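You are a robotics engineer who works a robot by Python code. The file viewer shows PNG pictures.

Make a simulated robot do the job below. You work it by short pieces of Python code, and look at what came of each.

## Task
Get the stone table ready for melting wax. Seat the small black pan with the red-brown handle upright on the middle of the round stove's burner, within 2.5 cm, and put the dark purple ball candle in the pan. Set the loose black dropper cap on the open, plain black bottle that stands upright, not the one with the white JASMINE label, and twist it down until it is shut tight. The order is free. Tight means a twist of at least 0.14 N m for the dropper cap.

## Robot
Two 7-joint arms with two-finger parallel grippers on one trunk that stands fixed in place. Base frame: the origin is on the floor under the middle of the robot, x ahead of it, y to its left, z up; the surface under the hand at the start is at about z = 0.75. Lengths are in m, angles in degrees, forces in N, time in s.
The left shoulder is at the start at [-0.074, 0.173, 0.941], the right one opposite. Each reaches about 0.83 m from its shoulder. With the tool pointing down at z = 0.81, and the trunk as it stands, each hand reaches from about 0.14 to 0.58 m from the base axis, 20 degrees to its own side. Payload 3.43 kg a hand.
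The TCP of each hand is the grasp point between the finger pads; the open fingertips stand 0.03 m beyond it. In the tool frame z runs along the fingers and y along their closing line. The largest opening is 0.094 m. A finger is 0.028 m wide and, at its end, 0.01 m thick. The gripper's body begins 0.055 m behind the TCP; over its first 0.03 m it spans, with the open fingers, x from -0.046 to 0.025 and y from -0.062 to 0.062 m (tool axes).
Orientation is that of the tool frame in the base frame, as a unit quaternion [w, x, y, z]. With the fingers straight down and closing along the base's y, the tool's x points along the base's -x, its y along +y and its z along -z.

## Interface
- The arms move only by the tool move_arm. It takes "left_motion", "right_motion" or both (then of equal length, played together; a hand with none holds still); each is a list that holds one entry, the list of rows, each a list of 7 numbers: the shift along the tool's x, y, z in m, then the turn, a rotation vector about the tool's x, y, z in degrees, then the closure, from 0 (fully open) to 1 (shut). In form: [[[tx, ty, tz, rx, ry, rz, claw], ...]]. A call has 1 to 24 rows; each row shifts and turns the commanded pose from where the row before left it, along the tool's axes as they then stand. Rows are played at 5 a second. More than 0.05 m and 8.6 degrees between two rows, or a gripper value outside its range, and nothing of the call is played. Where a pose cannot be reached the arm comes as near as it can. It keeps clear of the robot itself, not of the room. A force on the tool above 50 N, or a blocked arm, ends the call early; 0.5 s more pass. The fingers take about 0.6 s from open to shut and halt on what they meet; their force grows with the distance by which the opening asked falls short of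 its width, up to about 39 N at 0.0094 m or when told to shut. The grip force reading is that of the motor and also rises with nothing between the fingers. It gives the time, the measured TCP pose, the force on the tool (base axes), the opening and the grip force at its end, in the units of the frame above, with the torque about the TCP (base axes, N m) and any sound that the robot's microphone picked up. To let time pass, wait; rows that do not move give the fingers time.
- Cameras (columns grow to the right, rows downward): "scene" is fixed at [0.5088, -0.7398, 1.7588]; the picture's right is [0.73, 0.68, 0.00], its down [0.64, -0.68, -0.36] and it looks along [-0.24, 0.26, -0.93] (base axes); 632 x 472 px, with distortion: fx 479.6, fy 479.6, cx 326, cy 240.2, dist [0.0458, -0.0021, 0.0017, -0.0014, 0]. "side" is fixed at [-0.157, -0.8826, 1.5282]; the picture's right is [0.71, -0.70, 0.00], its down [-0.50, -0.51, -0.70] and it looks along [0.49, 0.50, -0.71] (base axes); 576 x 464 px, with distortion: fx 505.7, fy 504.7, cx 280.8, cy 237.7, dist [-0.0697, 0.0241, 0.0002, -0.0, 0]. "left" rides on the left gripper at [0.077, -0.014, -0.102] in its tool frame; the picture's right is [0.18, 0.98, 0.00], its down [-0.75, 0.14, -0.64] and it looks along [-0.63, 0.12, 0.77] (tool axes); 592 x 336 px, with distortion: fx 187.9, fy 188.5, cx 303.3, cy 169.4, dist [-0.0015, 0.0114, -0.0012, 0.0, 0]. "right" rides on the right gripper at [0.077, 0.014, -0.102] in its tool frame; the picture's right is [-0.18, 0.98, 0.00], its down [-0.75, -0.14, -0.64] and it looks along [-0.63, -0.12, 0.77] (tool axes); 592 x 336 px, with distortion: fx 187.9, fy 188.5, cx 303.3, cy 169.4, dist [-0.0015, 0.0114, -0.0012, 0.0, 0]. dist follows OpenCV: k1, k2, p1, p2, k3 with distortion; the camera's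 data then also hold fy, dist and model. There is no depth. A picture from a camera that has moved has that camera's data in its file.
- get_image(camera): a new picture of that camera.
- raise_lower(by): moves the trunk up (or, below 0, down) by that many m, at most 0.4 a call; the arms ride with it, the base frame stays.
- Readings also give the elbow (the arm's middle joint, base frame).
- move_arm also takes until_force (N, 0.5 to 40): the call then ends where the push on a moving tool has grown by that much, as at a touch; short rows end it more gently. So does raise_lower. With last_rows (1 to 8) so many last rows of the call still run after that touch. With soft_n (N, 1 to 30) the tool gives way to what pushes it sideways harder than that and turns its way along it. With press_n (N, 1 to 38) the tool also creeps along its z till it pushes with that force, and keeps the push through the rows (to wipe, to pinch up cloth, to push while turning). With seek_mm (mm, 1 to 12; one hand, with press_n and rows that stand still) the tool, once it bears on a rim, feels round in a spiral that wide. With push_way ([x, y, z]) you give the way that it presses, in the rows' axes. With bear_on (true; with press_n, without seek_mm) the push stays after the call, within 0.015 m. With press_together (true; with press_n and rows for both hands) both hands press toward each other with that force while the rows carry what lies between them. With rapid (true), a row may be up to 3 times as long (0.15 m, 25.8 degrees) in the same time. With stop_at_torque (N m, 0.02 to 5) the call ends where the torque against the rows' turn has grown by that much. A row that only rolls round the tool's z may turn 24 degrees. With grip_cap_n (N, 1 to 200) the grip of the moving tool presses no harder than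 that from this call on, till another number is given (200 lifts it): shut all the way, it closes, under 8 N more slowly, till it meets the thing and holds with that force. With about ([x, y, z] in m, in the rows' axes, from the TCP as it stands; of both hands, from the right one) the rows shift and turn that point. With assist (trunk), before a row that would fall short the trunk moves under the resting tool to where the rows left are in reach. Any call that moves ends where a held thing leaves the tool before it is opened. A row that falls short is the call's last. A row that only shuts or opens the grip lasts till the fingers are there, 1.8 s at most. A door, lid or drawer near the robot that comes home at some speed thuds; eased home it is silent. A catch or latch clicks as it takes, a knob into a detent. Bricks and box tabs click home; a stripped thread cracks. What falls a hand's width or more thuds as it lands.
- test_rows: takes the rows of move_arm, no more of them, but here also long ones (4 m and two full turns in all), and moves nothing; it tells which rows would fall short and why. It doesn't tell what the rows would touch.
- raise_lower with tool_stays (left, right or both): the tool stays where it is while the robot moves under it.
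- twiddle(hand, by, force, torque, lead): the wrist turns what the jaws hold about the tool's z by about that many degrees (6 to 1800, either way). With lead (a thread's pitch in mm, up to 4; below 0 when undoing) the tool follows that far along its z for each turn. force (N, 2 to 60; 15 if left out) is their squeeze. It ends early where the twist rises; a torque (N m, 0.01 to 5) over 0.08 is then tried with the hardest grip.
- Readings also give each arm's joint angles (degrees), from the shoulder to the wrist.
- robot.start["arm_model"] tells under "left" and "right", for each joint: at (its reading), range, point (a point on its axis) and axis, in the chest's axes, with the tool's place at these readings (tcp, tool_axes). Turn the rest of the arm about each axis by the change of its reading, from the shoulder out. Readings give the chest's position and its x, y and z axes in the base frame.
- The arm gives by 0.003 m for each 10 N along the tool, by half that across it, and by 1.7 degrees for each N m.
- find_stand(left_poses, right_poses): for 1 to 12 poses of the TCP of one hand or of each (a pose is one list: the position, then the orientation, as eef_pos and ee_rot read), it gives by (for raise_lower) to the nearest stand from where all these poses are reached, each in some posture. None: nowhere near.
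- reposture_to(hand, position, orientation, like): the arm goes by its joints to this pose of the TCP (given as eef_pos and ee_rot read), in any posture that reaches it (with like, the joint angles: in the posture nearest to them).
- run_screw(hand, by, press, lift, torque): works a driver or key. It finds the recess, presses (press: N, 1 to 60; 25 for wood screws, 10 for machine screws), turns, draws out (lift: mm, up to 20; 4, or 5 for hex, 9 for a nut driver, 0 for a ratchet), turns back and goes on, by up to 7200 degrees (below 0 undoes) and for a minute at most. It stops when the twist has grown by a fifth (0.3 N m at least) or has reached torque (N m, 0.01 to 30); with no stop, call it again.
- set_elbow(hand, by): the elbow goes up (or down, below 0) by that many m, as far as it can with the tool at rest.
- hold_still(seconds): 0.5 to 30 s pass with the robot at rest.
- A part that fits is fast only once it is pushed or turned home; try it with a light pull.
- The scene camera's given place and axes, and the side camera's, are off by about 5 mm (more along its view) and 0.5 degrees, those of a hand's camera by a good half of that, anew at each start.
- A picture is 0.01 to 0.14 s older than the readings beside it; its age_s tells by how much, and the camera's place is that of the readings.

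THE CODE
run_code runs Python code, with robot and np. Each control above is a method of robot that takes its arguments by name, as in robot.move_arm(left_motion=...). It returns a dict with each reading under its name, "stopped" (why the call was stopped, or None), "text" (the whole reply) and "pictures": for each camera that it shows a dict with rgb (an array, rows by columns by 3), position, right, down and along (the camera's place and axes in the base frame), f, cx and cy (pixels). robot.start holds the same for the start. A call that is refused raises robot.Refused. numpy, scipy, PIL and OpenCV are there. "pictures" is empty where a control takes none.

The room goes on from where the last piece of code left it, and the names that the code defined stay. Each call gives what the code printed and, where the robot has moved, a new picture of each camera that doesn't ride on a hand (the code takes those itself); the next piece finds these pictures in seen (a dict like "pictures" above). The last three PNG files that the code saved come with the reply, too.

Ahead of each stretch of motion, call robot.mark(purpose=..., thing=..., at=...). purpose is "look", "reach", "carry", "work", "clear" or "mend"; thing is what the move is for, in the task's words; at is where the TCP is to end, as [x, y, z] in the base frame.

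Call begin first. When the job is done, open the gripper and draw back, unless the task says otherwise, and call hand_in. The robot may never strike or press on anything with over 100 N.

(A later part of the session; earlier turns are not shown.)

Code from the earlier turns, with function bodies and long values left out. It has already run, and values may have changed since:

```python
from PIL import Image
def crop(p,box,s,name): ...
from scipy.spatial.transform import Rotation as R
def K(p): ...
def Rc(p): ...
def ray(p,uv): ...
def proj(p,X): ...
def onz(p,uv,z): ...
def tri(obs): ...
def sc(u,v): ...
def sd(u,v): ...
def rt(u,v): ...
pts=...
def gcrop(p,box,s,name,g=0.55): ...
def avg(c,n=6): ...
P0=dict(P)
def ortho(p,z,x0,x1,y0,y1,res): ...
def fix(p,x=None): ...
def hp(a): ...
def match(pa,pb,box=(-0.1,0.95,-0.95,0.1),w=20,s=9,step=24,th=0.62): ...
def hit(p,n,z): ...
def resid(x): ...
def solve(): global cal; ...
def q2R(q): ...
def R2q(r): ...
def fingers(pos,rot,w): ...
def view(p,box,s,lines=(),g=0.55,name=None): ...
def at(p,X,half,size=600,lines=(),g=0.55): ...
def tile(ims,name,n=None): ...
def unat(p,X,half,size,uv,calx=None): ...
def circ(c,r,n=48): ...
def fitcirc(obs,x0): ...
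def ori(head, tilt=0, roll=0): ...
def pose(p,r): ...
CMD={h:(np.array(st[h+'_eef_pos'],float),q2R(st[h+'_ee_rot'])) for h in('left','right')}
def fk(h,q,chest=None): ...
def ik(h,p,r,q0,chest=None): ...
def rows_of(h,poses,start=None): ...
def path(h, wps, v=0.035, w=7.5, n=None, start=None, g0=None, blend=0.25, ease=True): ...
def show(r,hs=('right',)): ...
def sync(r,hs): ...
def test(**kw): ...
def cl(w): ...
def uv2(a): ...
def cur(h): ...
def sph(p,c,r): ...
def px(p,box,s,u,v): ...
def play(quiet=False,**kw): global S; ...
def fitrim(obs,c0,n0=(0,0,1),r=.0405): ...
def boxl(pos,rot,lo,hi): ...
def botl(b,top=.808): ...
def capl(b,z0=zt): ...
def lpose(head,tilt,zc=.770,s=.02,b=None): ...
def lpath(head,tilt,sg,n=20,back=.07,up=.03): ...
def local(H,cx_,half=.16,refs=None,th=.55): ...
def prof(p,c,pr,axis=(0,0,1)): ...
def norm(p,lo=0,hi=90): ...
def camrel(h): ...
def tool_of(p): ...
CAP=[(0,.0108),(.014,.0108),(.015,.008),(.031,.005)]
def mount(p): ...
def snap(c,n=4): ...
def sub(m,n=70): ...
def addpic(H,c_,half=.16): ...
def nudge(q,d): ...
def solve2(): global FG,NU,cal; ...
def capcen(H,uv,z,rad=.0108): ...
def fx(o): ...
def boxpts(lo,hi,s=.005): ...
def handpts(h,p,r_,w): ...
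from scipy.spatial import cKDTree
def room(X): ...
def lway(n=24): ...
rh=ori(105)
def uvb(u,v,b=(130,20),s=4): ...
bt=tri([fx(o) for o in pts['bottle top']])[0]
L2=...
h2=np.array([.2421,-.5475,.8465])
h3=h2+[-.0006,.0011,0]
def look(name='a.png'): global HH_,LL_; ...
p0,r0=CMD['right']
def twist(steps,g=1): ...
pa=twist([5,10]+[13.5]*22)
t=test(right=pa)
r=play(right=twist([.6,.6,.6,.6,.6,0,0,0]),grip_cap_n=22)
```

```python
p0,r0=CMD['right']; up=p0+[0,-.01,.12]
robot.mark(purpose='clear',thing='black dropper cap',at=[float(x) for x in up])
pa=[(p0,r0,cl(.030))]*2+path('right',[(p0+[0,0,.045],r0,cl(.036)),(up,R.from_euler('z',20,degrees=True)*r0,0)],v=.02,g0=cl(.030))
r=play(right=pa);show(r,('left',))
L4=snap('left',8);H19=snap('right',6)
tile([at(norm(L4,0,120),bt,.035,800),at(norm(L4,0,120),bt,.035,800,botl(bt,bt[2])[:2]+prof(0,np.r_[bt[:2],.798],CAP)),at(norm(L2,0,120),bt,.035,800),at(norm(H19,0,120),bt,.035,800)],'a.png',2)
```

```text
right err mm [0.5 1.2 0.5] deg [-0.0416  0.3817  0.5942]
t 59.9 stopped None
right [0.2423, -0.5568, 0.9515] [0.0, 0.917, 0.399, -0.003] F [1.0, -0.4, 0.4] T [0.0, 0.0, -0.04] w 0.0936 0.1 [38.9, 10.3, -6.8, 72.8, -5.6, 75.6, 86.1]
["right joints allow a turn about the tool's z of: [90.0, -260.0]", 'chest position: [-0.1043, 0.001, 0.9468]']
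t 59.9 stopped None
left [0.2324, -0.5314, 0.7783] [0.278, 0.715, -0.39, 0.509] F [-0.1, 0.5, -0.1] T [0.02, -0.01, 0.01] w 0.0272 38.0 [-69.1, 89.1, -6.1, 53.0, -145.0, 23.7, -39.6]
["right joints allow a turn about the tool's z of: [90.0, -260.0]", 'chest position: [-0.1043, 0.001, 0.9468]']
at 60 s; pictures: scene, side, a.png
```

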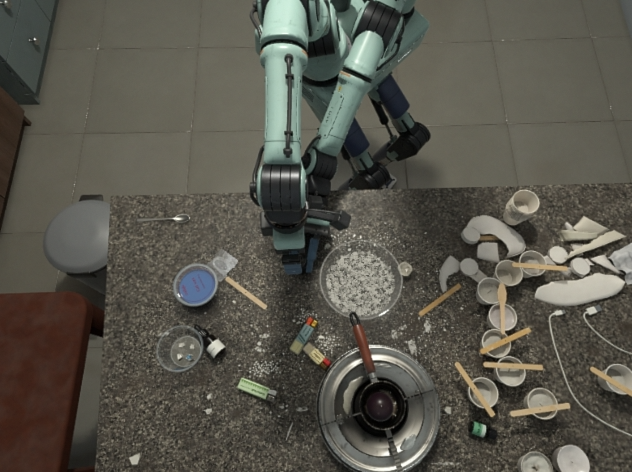

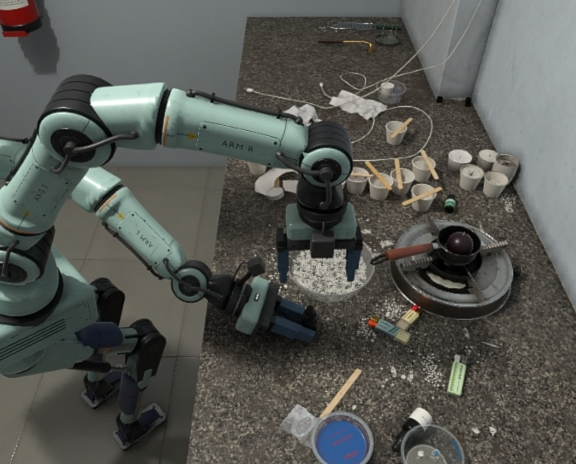

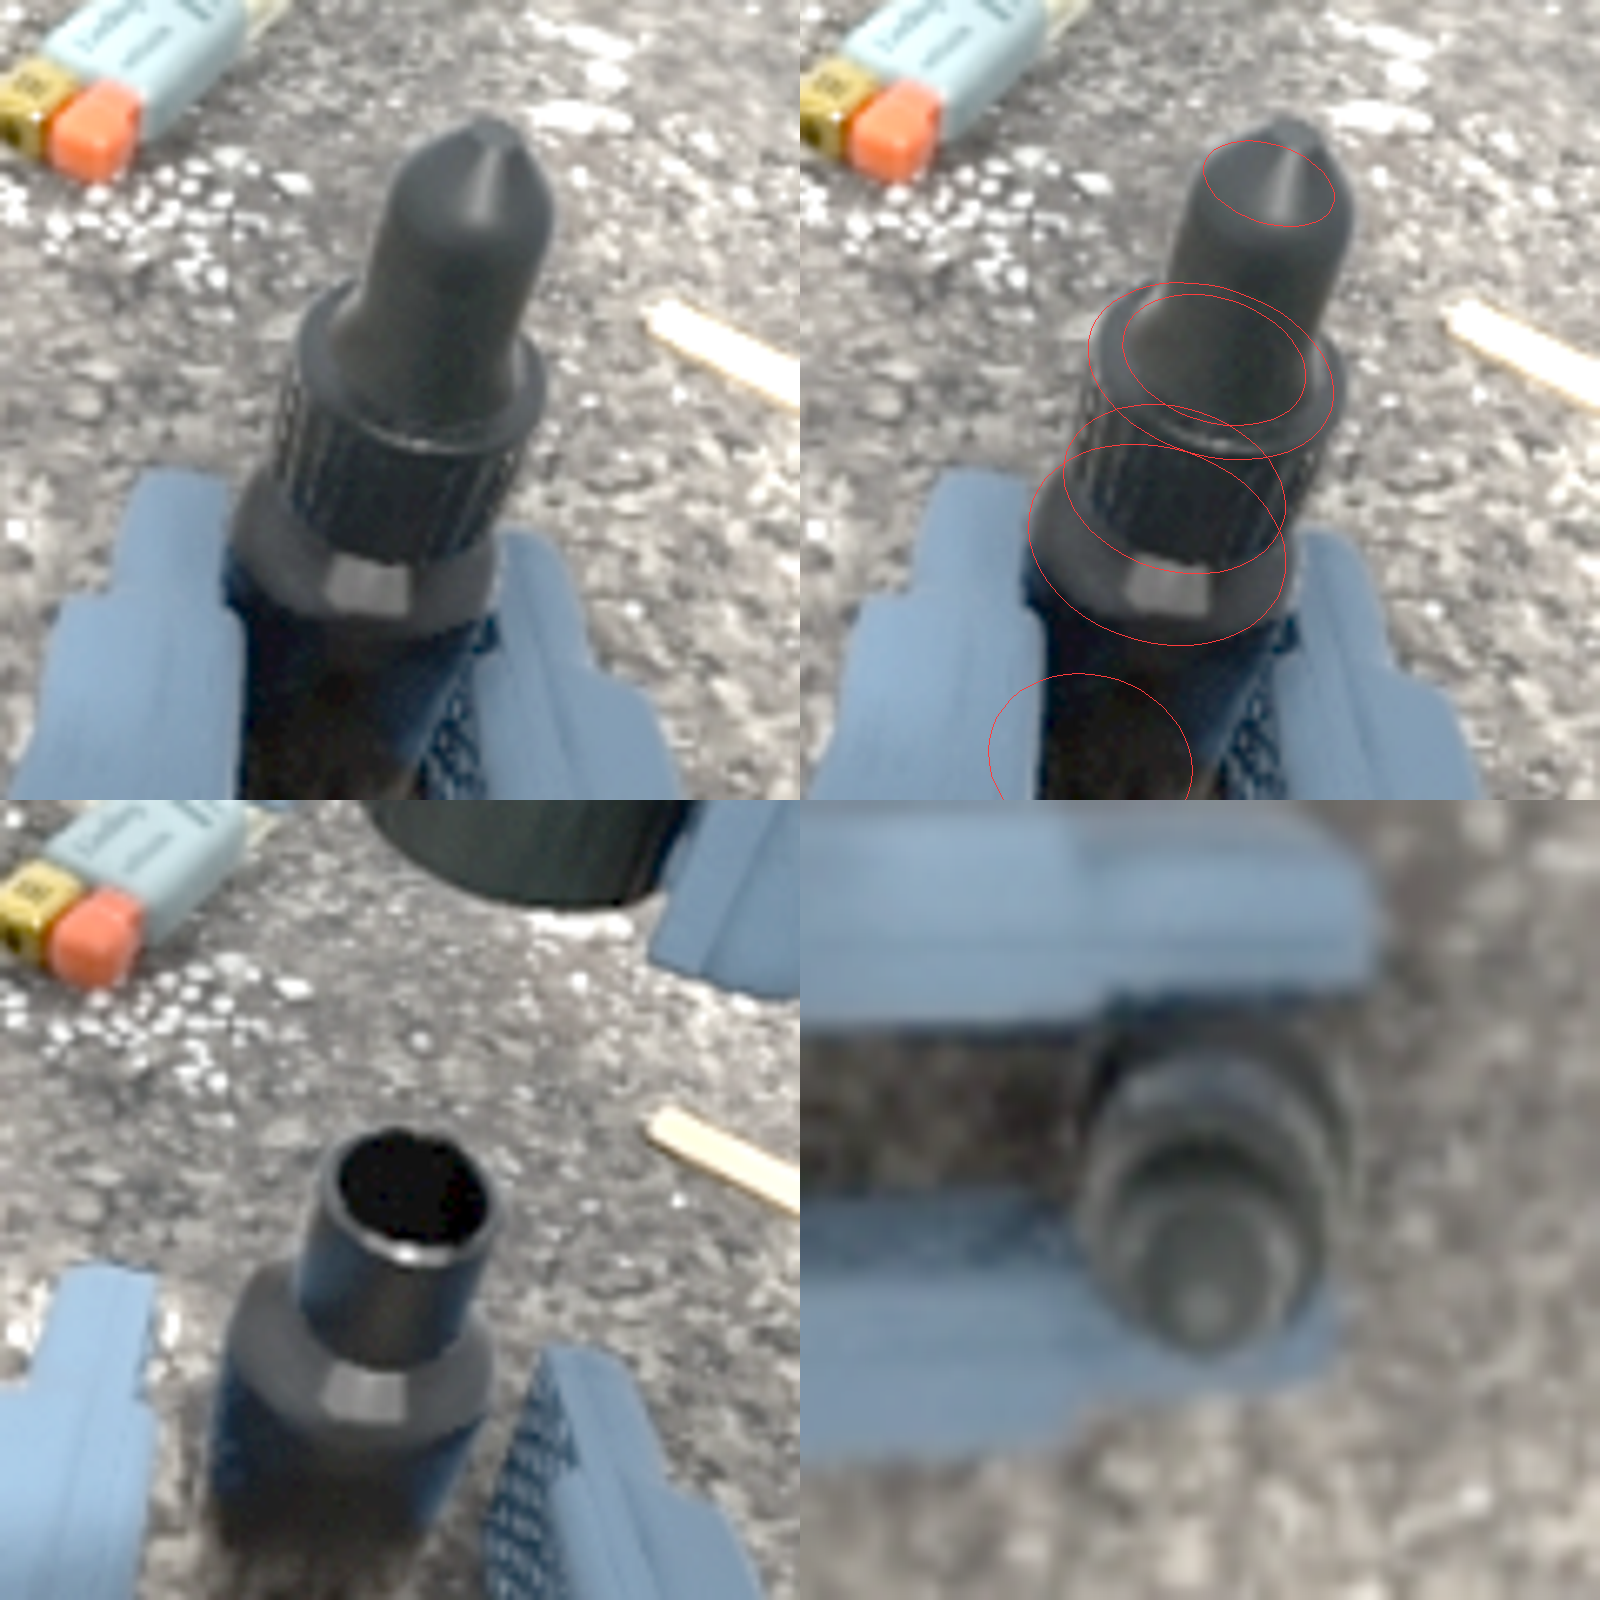

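```python
p0,r0=CMD['left']; ax=r0.apply([0,0,1]); pend=p0-.15*ax+[.012,0,.035]
pa=[(p0,r0,cl(.026)),(p0,r0,cl(.034)),(p0,r0,cl(.044))]+path('left',[(p0-.06*ax+[0,0,.006],r0,cl(.044)),(pend,r0,0)],v=.02,g0=cl(.044))
XR=cKDTree(handpts('right',*CMD['right'],.094))
cs=np.array([[*room(handpts('left',p,r_,.094*(1-g_))),XR.query(handpts('left',p,r_,.094*(1-g_)))[0].min()] for p,r_,g_ in pa]);print(cs.min(0))
t=test(left=pa)
if 'every row' in t['text'] and cs[:,1:].min()>.008:
    robot.mark(purpose='clear',thing='plain black bottle',at=[float(x) for x in pend])
    r=play(left=pa)
L5=snap('left',6);sN=snap('scene');dN=snap('side')
pc=np.mean([tri([fx(o) for o in pts['prong'+k]])[0] for k in 'ABCD'],0)
L=[circ(pc+[0,0,.035],.0405),[pc+[0,0,.035]]]
tile([at(sN,pc+[-.03,.02,.03],.14,600,L),at(dN,pc+[-.03,.02,.03],.14,600,L),at(L5,bt-[0,0,.02],.07,600,botl(bt)[:2])],'a.png')
df=[Image.fromarray(np.clip(np.abs(a['rgb'].astype(int)-b_['rgb'])*3,0,255).astype(np.uint8)) for a,b_ in[(sN,P0['scene']),(dN,P0['side'])]]
tile(df,'b.png')
```

```text
[0.0064 0.0122 0.0395]
every row is in reach
left err mm [ 1.0242  0.4498 -1.8466] deg [-0.0539  0.0602 -0.3453]
t 63.4 stopped None
left [0.1682, -0.4119, 0.8611] [0.279, 0.714, -0.39, 0.509] F [-0.4, 0.0, 0.8] T [-0.01, -0.01, 0.01] w 0.0933 0.0 [-71.5, 59.0, -0.7, 102.3, -153.5, 43.3, -30.5]
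["left joints allow a turn about the tool's z of: [50.0, -270.0]", 'chest position: [-0.1043, 0.001, 0.9468]']
at 63 s; pictures: scene, side, a.png, b.png
```

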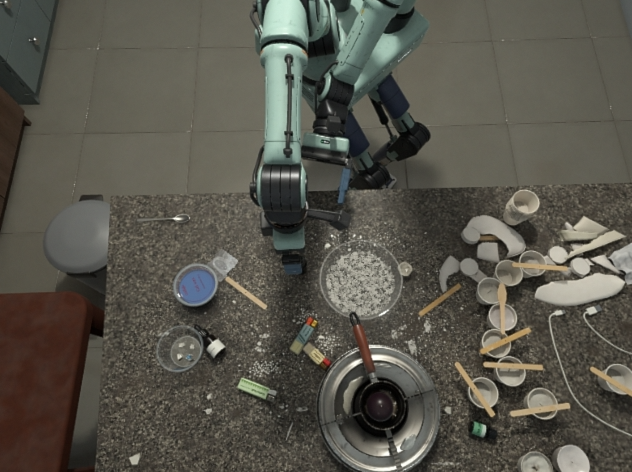

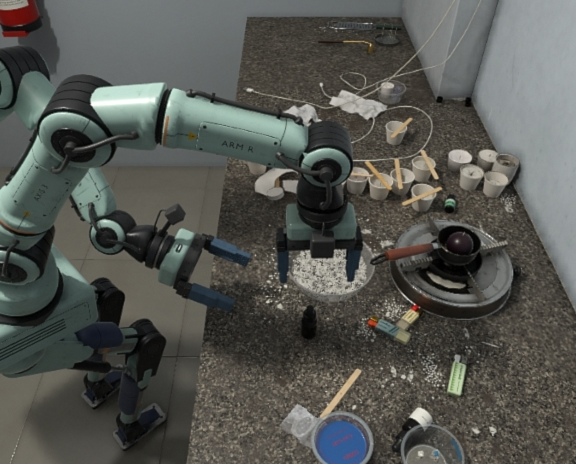

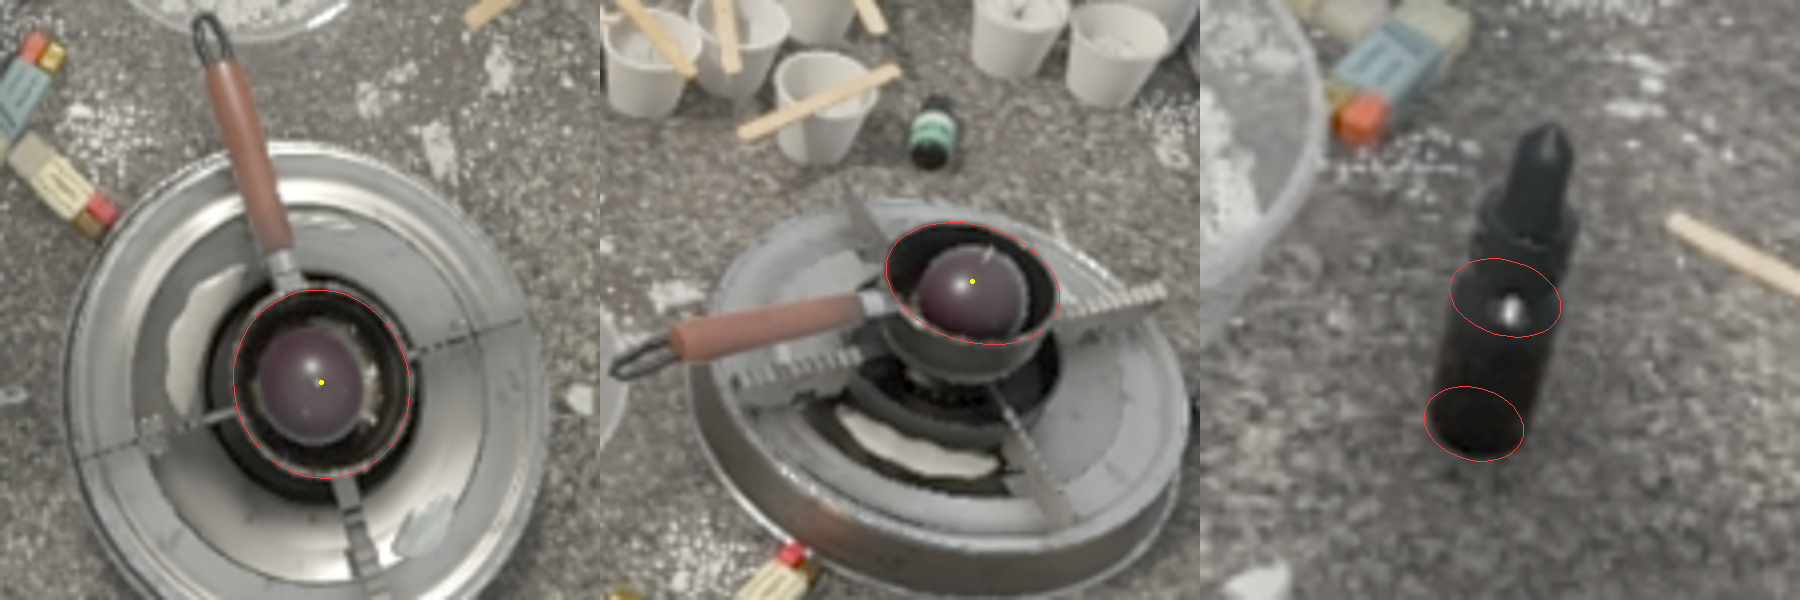

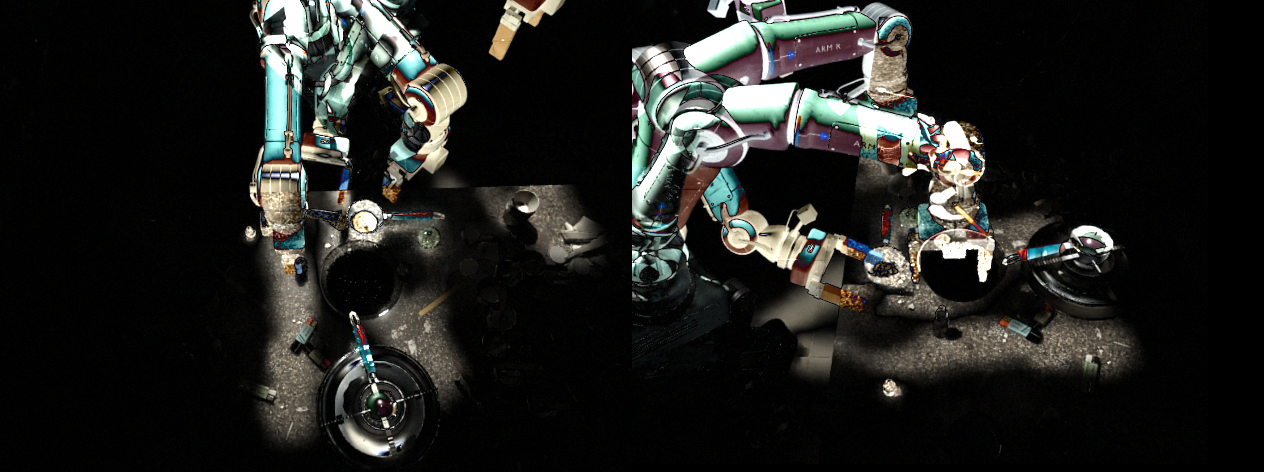

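Request:
hand_in()

```text
Handed in.
```

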